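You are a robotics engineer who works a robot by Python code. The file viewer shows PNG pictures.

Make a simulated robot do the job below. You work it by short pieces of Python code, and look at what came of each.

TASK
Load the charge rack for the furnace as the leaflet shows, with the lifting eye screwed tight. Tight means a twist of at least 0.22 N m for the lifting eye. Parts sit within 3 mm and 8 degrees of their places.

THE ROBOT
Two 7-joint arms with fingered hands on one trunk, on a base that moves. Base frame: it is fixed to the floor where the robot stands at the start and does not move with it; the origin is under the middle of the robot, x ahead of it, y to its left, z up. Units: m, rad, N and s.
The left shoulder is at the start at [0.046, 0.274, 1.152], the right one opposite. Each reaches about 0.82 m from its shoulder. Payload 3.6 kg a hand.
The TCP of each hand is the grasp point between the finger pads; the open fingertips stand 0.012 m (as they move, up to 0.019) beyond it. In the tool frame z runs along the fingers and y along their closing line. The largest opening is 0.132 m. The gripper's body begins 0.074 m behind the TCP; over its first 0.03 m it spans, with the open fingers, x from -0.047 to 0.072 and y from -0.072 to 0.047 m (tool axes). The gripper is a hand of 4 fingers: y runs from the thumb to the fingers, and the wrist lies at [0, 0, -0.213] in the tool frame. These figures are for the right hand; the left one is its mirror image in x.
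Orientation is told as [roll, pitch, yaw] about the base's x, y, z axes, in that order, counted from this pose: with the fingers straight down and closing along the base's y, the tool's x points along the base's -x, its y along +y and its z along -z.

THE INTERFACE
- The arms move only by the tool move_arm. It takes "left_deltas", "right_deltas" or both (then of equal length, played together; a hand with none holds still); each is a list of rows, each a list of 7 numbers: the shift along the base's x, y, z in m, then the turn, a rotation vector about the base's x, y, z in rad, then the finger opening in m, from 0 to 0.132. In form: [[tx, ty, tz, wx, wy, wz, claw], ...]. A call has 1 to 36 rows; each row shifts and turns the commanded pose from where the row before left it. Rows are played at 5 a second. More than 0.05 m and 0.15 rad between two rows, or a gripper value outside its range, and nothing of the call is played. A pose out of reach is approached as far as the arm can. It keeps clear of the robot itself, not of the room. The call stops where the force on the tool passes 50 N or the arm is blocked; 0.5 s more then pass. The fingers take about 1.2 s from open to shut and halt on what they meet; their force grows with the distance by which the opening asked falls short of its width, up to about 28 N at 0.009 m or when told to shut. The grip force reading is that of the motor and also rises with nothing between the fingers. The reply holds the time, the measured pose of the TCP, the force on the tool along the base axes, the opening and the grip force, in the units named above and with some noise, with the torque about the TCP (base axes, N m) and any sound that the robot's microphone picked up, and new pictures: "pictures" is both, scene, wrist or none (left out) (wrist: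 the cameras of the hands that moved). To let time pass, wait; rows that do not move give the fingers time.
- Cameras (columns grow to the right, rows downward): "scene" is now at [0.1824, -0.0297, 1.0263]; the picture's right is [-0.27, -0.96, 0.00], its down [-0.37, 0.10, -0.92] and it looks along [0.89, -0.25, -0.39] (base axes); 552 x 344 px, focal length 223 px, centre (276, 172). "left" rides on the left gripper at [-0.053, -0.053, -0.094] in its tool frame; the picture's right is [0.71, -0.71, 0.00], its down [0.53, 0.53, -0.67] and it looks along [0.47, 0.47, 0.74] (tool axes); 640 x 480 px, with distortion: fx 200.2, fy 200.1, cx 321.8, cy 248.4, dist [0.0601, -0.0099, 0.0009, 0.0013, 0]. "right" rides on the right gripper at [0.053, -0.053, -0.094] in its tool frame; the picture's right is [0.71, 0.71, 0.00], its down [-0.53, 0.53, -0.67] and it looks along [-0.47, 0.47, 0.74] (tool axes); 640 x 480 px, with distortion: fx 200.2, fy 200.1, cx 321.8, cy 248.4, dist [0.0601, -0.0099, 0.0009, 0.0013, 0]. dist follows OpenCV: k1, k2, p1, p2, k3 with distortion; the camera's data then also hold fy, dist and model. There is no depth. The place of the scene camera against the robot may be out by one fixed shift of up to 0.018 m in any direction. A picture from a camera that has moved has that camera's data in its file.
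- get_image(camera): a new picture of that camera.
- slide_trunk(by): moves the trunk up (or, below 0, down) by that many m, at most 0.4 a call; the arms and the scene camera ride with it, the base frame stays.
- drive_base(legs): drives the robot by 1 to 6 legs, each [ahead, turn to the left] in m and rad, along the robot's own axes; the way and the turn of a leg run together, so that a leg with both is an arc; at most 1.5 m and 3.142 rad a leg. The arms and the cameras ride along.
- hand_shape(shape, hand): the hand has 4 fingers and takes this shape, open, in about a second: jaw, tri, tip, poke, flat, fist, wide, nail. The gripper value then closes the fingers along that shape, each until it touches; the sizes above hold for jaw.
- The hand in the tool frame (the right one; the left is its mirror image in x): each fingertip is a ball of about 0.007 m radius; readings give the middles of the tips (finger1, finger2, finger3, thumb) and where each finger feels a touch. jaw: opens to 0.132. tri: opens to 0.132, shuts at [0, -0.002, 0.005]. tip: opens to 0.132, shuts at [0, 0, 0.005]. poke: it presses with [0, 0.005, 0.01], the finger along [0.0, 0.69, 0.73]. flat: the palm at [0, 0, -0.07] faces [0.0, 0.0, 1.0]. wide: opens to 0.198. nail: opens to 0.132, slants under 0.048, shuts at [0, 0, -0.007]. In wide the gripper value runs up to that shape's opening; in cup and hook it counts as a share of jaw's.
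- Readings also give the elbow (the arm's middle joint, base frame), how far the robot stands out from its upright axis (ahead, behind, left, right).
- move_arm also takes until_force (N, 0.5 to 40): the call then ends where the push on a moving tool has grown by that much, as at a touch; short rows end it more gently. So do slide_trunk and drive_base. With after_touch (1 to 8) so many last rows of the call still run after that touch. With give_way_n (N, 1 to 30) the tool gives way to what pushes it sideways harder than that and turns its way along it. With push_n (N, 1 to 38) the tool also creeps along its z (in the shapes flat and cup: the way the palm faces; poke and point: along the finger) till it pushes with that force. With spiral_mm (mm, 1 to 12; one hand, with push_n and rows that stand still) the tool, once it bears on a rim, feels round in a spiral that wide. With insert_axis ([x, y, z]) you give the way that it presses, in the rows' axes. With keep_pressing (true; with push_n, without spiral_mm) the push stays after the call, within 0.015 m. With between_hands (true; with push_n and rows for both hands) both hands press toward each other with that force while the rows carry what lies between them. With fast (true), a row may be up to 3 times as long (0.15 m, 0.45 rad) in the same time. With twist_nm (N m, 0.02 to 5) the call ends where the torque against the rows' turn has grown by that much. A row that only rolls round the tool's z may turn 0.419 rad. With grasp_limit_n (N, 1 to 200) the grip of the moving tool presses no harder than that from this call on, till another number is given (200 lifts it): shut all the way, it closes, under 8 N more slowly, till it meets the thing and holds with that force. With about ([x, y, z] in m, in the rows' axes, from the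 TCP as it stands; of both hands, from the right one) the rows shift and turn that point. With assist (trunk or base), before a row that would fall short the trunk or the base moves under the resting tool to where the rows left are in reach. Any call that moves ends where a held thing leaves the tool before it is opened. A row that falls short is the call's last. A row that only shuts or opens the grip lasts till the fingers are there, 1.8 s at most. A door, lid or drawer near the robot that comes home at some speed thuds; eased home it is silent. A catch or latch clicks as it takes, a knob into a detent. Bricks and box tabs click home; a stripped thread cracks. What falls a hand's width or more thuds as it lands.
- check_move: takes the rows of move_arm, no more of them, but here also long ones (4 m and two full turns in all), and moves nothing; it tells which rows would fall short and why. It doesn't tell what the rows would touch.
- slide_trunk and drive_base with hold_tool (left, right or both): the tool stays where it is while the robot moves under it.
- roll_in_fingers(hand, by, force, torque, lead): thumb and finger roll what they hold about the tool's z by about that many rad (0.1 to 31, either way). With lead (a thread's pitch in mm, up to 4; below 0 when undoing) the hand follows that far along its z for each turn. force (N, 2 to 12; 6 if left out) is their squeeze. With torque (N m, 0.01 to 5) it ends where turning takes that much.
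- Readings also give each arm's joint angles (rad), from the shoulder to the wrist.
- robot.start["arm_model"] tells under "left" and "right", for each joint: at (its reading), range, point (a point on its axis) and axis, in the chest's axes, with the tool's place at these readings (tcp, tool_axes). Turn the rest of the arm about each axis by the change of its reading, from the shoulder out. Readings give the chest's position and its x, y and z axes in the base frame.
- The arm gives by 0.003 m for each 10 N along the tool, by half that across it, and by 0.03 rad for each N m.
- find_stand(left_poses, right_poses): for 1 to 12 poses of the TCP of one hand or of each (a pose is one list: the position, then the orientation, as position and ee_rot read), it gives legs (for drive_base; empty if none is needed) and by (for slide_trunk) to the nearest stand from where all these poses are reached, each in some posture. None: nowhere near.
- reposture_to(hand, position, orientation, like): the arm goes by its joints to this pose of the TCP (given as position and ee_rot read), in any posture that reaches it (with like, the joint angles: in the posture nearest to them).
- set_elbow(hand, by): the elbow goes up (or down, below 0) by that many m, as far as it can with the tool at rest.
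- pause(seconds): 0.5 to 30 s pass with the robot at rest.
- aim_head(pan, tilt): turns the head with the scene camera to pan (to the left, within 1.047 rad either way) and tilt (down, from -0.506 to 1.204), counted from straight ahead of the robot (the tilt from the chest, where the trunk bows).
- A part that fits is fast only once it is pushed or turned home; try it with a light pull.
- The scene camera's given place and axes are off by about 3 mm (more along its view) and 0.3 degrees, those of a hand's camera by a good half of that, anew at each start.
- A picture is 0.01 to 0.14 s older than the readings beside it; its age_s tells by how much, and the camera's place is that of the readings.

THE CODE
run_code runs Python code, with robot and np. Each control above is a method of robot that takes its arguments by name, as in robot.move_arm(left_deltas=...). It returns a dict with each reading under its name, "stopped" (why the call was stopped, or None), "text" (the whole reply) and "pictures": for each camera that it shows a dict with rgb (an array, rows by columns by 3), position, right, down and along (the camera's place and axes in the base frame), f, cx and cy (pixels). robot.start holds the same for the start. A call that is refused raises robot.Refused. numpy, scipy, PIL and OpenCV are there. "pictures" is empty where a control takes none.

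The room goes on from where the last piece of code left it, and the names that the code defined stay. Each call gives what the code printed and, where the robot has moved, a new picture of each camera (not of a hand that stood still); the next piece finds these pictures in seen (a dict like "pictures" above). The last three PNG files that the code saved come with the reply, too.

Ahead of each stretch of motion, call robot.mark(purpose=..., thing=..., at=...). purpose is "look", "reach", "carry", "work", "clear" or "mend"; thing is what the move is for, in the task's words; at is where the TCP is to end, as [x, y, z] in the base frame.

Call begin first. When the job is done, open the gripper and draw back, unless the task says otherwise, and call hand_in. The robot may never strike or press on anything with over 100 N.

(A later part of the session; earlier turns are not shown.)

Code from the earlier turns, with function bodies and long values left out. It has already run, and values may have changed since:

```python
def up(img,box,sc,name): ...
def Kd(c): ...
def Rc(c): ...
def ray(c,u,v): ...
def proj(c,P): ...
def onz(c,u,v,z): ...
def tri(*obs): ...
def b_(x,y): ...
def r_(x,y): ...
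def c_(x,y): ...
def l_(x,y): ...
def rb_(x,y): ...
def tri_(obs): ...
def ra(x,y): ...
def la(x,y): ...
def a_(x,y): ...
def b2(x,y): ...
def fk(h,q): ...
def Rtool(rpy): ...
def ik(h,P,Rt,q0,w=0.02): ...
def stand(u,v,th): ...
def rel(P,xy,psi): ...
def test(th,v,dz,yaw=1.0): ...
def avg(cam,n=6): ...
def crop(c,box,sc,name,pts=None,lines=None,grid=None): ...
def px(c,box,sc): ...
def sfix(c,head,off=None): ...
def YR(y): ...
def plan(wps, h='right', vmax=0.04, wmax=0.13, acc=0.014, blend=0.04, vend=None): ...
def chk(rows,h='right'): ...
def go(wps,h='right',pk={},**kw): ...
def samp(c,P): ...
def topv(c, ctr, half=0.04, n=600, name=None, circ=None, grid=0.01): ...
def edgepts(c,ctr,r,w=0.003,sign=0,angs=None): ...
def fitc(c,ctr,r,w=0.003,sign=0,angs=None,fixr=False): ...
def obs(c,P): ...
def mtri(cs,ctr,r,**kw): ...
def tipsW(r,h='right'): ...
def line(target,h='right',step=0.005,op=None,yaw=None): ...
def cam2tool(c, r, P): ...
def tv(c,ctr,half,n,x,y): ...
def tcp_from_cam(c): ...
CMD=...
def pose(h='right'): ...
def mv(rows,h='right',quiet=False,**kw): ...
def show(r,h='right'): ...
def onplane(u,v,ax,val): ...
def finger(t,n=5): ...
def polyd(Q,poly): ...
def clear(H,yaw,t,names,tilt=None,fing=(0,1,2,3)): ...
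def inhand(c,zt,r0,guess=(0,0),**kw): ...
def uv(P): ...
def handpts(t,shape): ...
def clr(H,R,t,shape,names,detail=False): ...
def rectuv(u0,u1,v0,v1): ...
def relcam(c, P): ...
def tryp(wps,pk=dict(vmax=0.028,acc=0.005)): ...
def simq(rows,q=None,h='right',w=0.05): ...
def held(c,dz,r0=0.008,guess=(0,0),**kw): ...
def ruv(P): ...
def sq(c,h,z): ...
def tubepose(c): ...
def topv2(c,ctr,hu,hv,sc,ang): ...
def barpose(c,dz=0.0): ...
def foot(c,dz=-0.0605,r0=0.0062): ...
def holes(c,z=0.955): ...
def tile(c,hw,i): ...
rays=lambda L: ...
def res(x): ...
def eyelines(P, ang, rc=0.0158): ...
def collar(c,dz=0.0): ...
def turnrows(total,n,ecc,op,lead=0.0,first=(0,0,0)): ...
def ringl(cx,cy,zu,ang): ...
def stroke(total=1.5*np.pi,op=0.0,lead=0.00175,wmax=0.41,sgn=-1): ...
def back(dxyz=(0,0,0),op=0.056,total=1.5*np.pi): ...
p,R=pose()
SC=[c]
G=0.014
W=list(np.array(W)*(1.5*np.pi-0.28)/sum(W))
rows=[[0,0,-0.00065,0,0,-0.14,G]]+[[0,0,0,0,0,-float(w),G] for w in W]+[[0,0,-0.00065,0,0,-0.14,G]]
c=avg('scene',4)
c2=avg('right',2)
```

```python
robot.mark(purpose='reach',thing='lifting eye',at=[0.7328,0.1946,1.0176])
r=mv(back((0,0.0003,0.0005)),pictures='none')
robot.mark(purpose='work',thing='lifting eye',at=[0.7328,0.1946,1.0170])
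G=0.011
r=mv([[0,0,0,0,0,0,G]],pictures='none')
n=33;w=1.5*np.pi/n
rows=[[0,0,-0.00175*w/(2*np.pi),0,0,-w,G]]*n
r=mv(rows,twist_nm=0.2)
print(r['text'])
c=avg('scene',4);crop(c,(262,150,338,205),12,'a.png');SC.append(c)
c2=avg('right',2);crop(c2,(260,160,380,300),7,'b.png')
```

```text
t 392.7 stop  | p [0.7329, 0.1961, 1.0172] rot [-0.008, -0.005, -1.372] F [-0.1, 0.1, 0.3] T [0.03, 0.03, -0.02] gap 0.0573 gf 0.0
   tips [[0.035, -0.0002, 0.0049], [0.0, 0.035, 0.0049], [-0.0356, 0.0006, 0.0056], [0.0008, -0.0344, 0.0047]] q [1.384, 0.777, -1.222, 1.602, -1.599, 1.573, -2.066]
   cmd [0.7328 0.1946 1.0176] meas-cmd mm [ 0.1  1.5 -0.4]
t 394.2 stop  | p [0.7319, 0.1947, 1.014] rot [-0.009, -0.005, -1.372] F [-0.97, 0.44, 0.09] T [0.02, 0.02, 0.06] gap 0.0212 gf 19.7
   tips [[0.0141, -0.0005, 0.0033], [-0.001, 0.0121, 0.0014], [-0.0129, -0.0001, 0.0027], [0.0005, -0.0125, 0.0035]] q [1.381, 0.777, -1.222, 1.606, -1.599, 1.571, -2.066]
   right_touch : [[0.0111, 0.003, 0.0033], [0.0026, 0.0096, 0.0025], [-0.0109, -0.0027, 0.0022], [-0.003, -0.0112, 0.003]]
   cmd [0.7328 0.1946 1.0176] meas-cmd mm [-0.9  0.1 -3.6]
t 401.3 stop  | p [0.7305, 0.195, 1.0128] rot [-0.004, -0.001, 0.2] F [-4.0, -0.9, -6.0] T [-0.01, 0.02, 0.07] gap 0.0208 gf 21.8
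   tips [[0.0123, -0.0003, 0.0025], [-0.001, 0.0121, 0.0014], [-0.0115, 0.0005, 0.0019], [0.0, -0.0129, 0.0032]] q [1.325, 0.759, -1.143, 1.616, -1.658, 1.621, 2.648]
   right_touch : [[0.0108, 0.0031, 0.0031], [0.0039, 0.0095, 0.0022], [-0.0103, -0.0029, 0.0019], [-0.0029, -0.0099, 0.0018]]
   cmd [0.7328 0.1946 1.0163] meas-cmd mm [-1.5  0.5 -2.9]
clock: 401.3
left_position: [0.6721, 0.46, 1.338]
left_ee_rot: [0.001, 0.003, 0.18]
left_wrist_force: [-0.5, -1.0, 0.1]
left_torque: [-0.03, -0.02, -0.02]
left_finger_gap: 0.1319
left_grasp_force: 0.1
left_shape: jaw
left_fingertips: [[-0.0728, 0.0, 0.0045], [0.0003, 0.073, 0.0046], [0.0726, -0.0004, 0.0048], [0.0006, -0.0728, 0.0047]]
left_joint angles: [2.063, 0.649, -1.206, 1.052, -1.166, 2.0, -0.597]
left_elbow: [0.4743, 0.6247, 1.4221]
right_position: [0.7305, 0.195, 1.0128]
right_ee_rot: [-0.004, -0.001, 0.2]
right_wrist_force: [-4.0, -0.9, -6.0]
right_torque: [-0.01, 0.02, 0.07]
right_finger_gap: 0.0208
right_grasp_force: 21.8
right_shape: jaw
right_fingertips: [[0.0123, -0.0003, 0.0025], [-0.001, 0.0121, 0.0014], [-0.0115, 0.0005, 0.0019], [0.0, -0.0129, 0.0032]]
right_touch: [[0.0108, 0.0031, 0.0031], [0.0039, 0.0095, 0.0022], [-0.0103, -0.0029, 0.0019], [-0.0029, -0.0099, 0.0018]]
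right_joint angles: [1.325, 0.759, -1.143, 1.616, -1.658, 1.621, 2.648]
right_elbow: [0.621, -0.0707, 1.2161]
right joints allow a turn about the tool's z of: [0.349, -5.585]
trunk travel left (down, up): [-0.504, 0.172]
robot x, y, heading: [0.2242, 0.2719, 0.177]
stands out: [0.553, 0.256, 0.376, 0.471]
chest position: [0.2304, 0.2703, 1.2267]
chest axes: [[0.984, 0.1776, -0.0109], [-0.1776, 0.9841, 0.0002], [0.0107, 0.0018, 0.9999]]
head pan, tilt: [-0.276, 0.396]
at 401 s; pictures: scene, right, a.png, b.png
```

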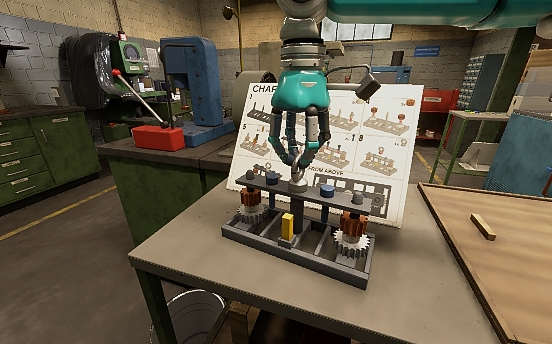

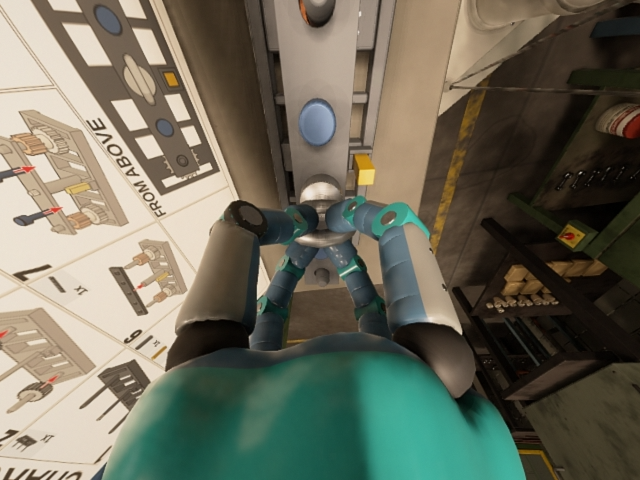

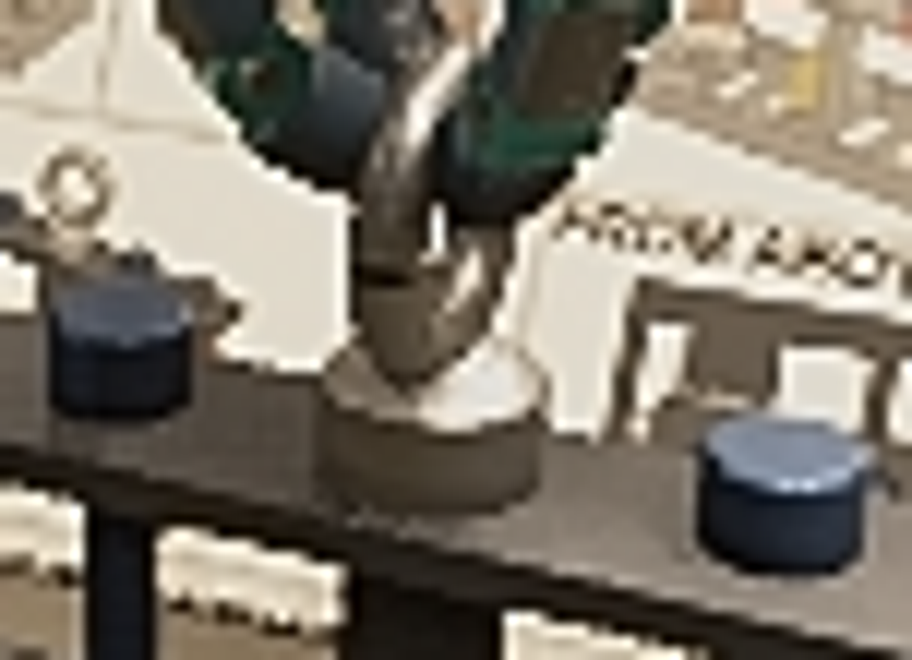

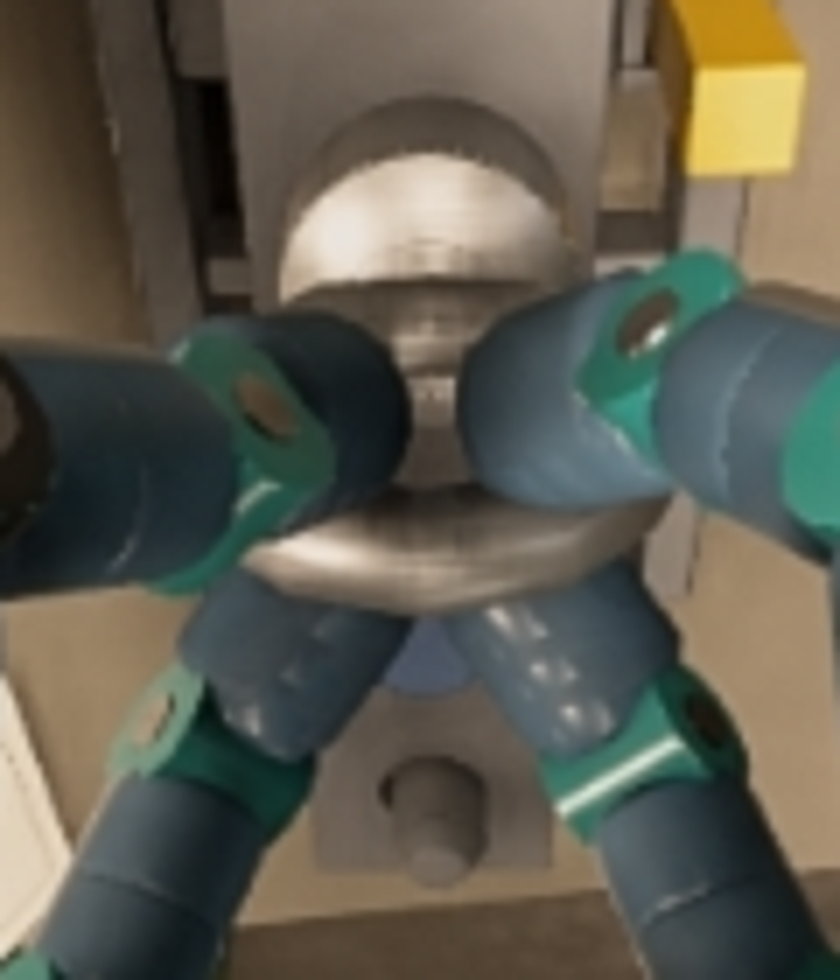

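```python
robot.mark(purpose='reach',thing='lifting eye',at=[0.7328,0.1946,1.0160])
r=mv(back((0,0,-0.0003)),pictures='none')
c=avg('scene',4);crop(c,(262,150,338,205),12,'c.png');SC.append(c)
robot.mark(purpose='work',thing='lifting eye',at=[0.7328,0.1946,1.0155])
r=mv([[0,0,0,0,0,0,G]],pictures='none')
n=33;w=1.5*np.pi/n
rows=[[0,0,-0.00175*w/(2*np.pi),0,0,-w,G]]*n
r=mv(rows,twist_nm=0.2)
print(r['stopped'],[ (k,v) for k,v in r.items() if 'stopped in' in k or 'sound' in k])
c=avg('scene',4);crop(c,(262,150,338,205),12,'a.png');SC.append(c)
c2=avg('right',2);crop(c2,(260,160,380,300),7,'b.png')
```

```text
t 406.0 stop  | p [0.7332, 0.1948, 1.0163] rot [-0.006, -0.001, -1.367] F [-0.2, -1.1, -0.3] T [-0.02, -0.03, 0.02] gap 0.0559 gf 0.1
   tips [[0.0356, -0.0001, 0.0049], [0.0005, 0.0355, 0.0053], [-0.035, 0.0002, 0.006], [0.0004, -0.0352, 0.0054]] q [1.377, 0.778, -1.215, 1.607, -1.6, 1.571, -2.072]
   cmd [0.7328 0.1946 1.016 ] meas-cmd mm [0.4 0.2 0.3]
t 408.2 stop  | p [0.7321, 0.1951, 1.0147] rot [-0.009, 0.001, -1.371] F [-0.39, -0.21, -0.57] T [0.04, 0.05, 0.02] gap 0.0168 gf 18.2
   tips [[0.0129, 0.0, 0.0033], [0.0, 0.0132, 0.0039], [-0.0131, -0.0006, 0.0044], [-0.0002, -0.014, 0.0035]] q [1.375, 0.778, -1.216, 1.609, -1.6, 1.573, -2.066]
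   right_touch : [[0.0113, -0.0029, 0.0026], [-0.0031, 0.0103, 0.004], [-0.0108, 0.0035, 0.004], [0.0026, -0.0115, 0.0034]]
   cmd [0.7328 0.1946 1.016 ] meas-cmd mm [-0.7  0.5 -1.3]
t 412.0 stop stopped in row 16 (right hand): the torque grew by the amount asked; t | p [0.7327, 0.195, 1.0131] rot [-0.001, -0.006, 2.813] F [-2.8, -1.3, -1.1] T [0.04, 0.0, -0.07] gap 0.016 gf 15.0
   tips [[0.0115, 0.0004, 0.0043], [0.0, 0.0132, 0.0039], [-0.0118, -0.0001, 0.0048], [0.0002, -0.012, 0.0041]] q [1.354, 0.775, -1.19, 1.616, -1.623, 1.583, 0.037]
   right_touch : [[0.0095, -0.0032, 0.0032], [-0.0031, 0.0109, 0.0038], [-0.01, 0.003, 0.0042], [0.0025, -0.01, 0.0031]]
   cmd [0.7328 0.1946 1.0147] meas-cmd mm [ 0.2  0.1 -1.5]
stopped in row 16 (right hand): the torque grew by the amount asked; the commanded pose is now the measured one [('stopped in row 16 (right hand)', 'the torque grew by the amount asked; the commanded pose is now the measured one')]
at 412 s; pictures: scene, right, c.png, a.png, b.png
```

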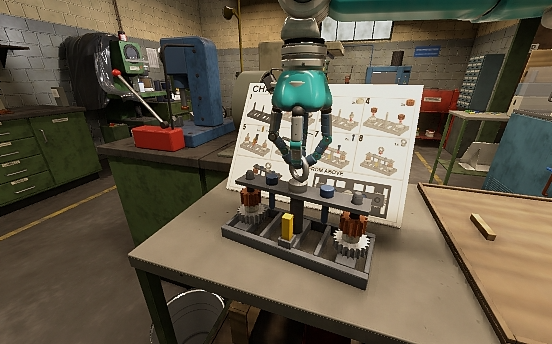

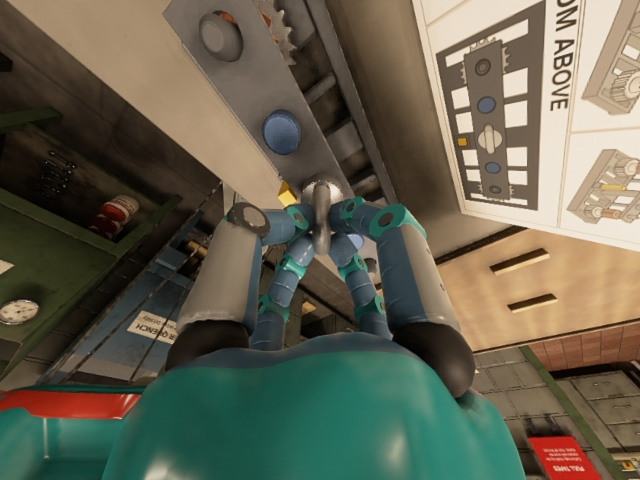

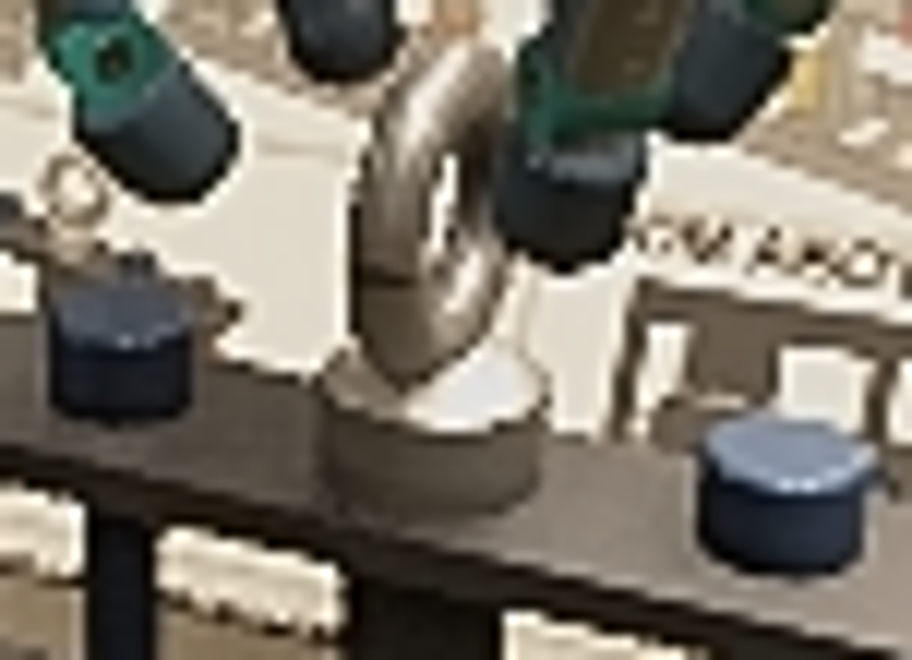

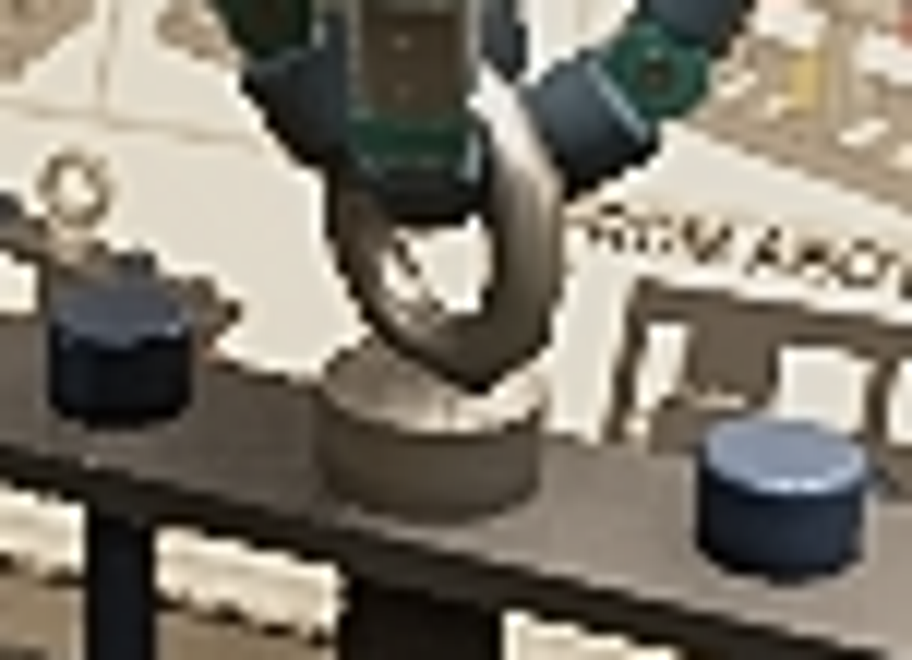

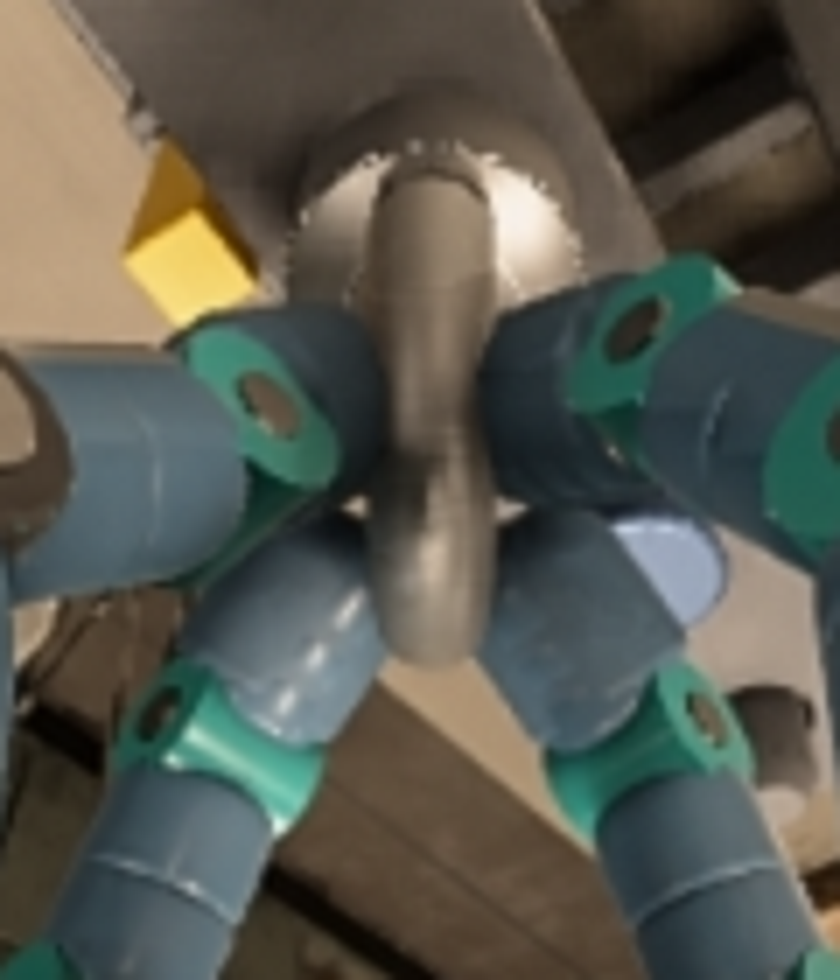

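```python
CMD['right']=[np.array([0.7328,0.1948,1.0135]),YR(2.813)]
robot.mark(purpose='work',thing='lifting eye',at=[0.7328,0.1948,1.0135])
rows=[[0,0,0,0,0,-0.025,G]]*7+[[0,0,0,0,0,0,G]]*2
r=mv(rows,twist_nm=0.45)
print(r['stopped'],r['right_torque'],r['right_wrist_force'])
c=avg('scene',4);crop(c,(210,140,390,295),5,'a.png');SC.append(c)
c2=avg('right',2);crop(c2,(260,160,380,300),7,'b.png')
```

```text
t 415.5 stop  | p [0.7311, 0.1945, 1.0124] rot [-0.001, 0.003, 2.654] F [1.68, -0.62, -0.86] T [-0.01, -0.01, 0.43] gap 0.0163 gf 17.6
   tips [[0.012, 0.0002, 0.0028], [0.0, 0.0132, 0.0039], [-0.011, -0.0008, 0.004], [0.0002, -0.012, 0.0041]] q [1.353, 0.775, -1.19, 1.623, -1.63, 1.585, 0.201]
   right_touch : [[0.0091, -0.003, 0.0024], [-0.003, 0.0108, 0.0037], [-0.0091, 0.0024, 0.0027], [0.0029, -0.0107, 0.0038]]
   cmd [0.7328 0.1948 1.0135] meas-cmd mm [-1.5 -0.2 -0.9]
None [-0.01, -0.01, 0.43] [1.9, -0.7, -1.1]
at 416 s; pictures: scene, right, a.png, b.png
```

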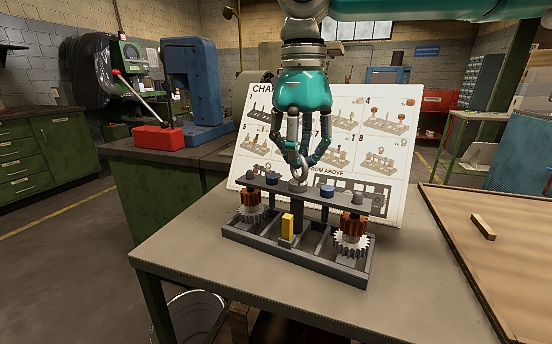

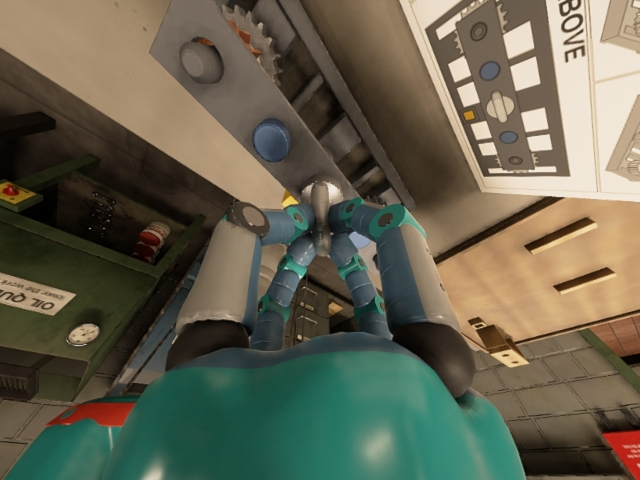

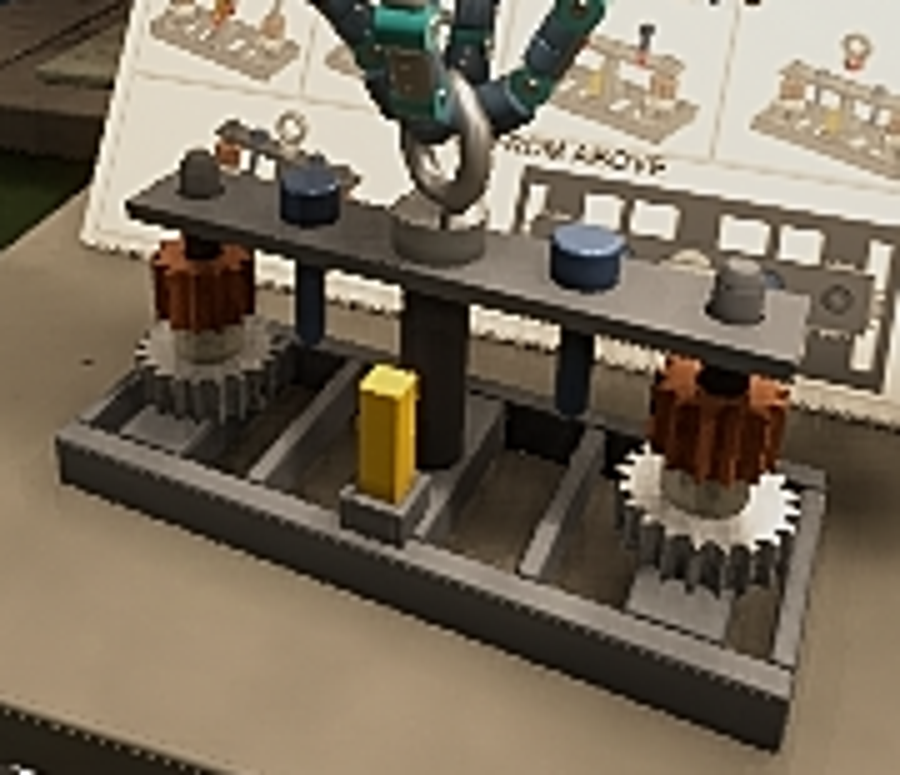

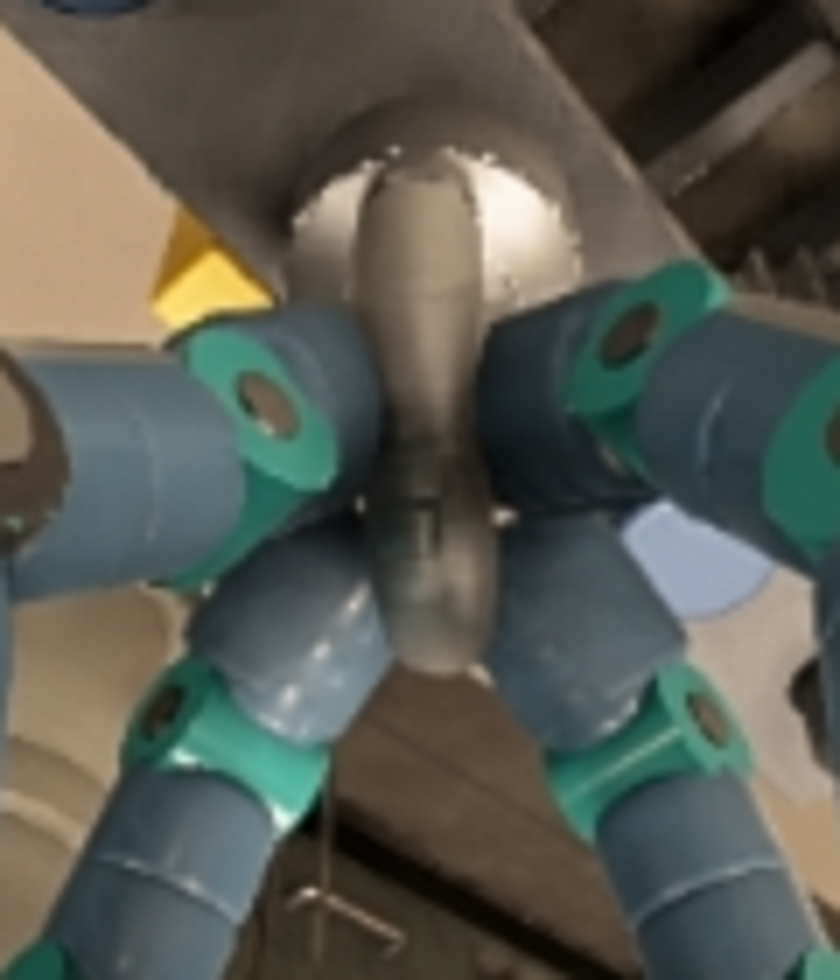

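```python
robot.mark(purpose='clear',thing='lifting eye',at=[0.68,0.10,1.15])
p,R=pose()
rows=plan([(p+[0,0,0.07],None,0.07),([0.68,0.10,1.15],None,0.10)],vmax=0.03,acc=0.012)
rows=[[0,0,0,0,0,0,0.06]]+[w[:6]+[max(w[6],0.06)] for w in rows]
assert chk(rows,'right')
r=mv(rows)
c=avg('scene',6);crop(c,(210,135,390,295),6,'a.png');SC.append(c)
c2=avg('right',3);crop(c2,(0,0,640,480),2,'b.png')
```

```text
t 419.3 stop  | p [0.6786, 0.1003, 1.1484] rot [0.0, 0.0, 2.642] F [0.3, -0.2, 0.8] T [-0.01, -0.01, -0.01] gap 0.0995 gf 0.0
   tips [[0.0565, 0.0004, 0.005], [0.0, 0.0567, 0.0053], [-0.0556, -0.0006, 0.0066], [0.0007, -0.0574, 0.0057]] q [1.45, 1.141, -0.991, 1.923, -1.34, 1.785, 0.237]
   cmd [0.68 0.1  1.15] meas-cmd mm [-0.2  1.  -1.2]
at 419 s; pictures: scene, right, a.png, b.png
```

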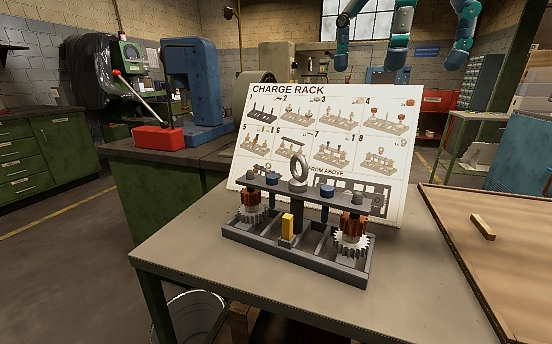

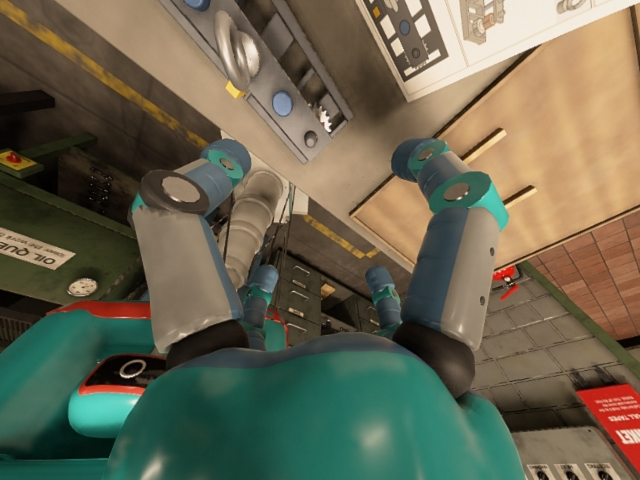

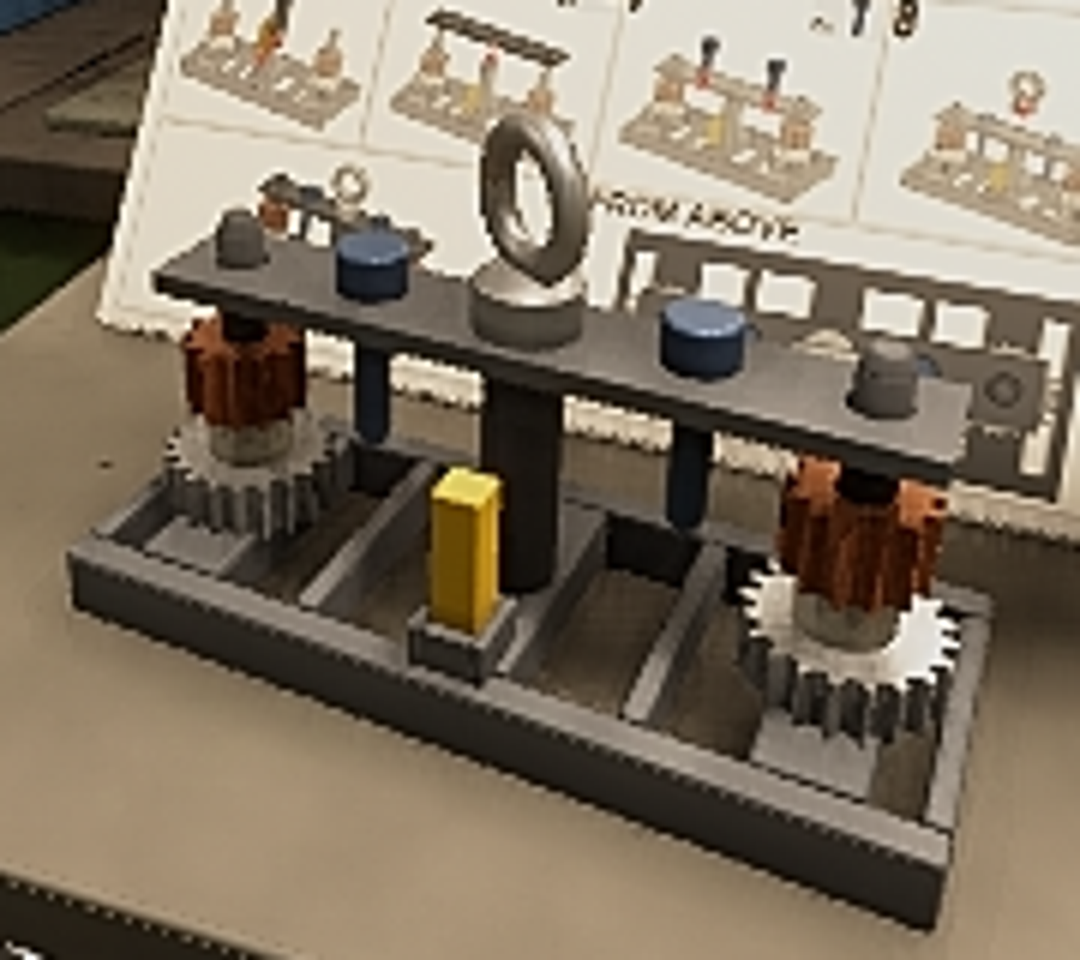

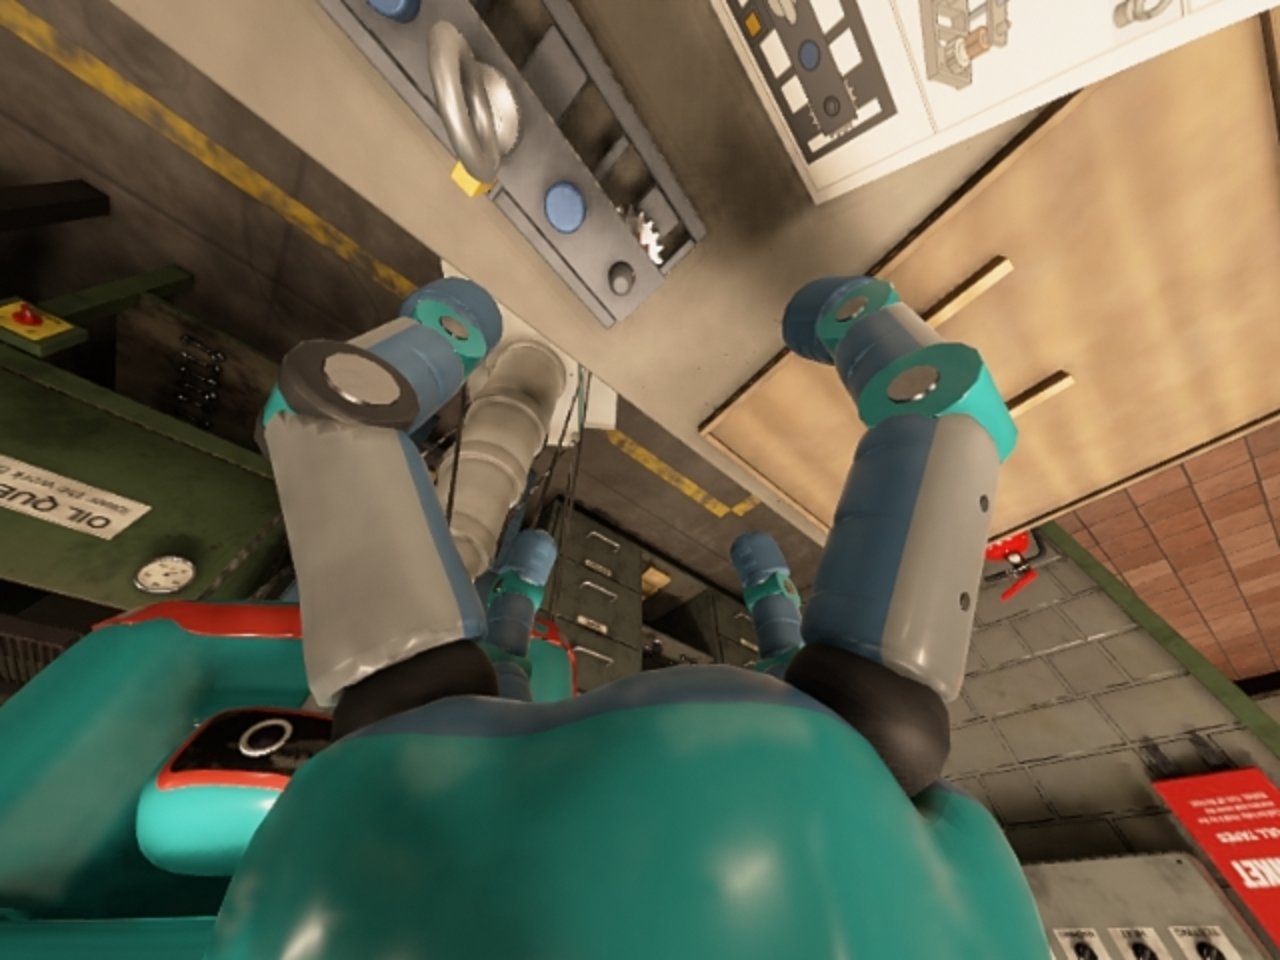

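Request:
hand_in()

```text
Handed in.
```

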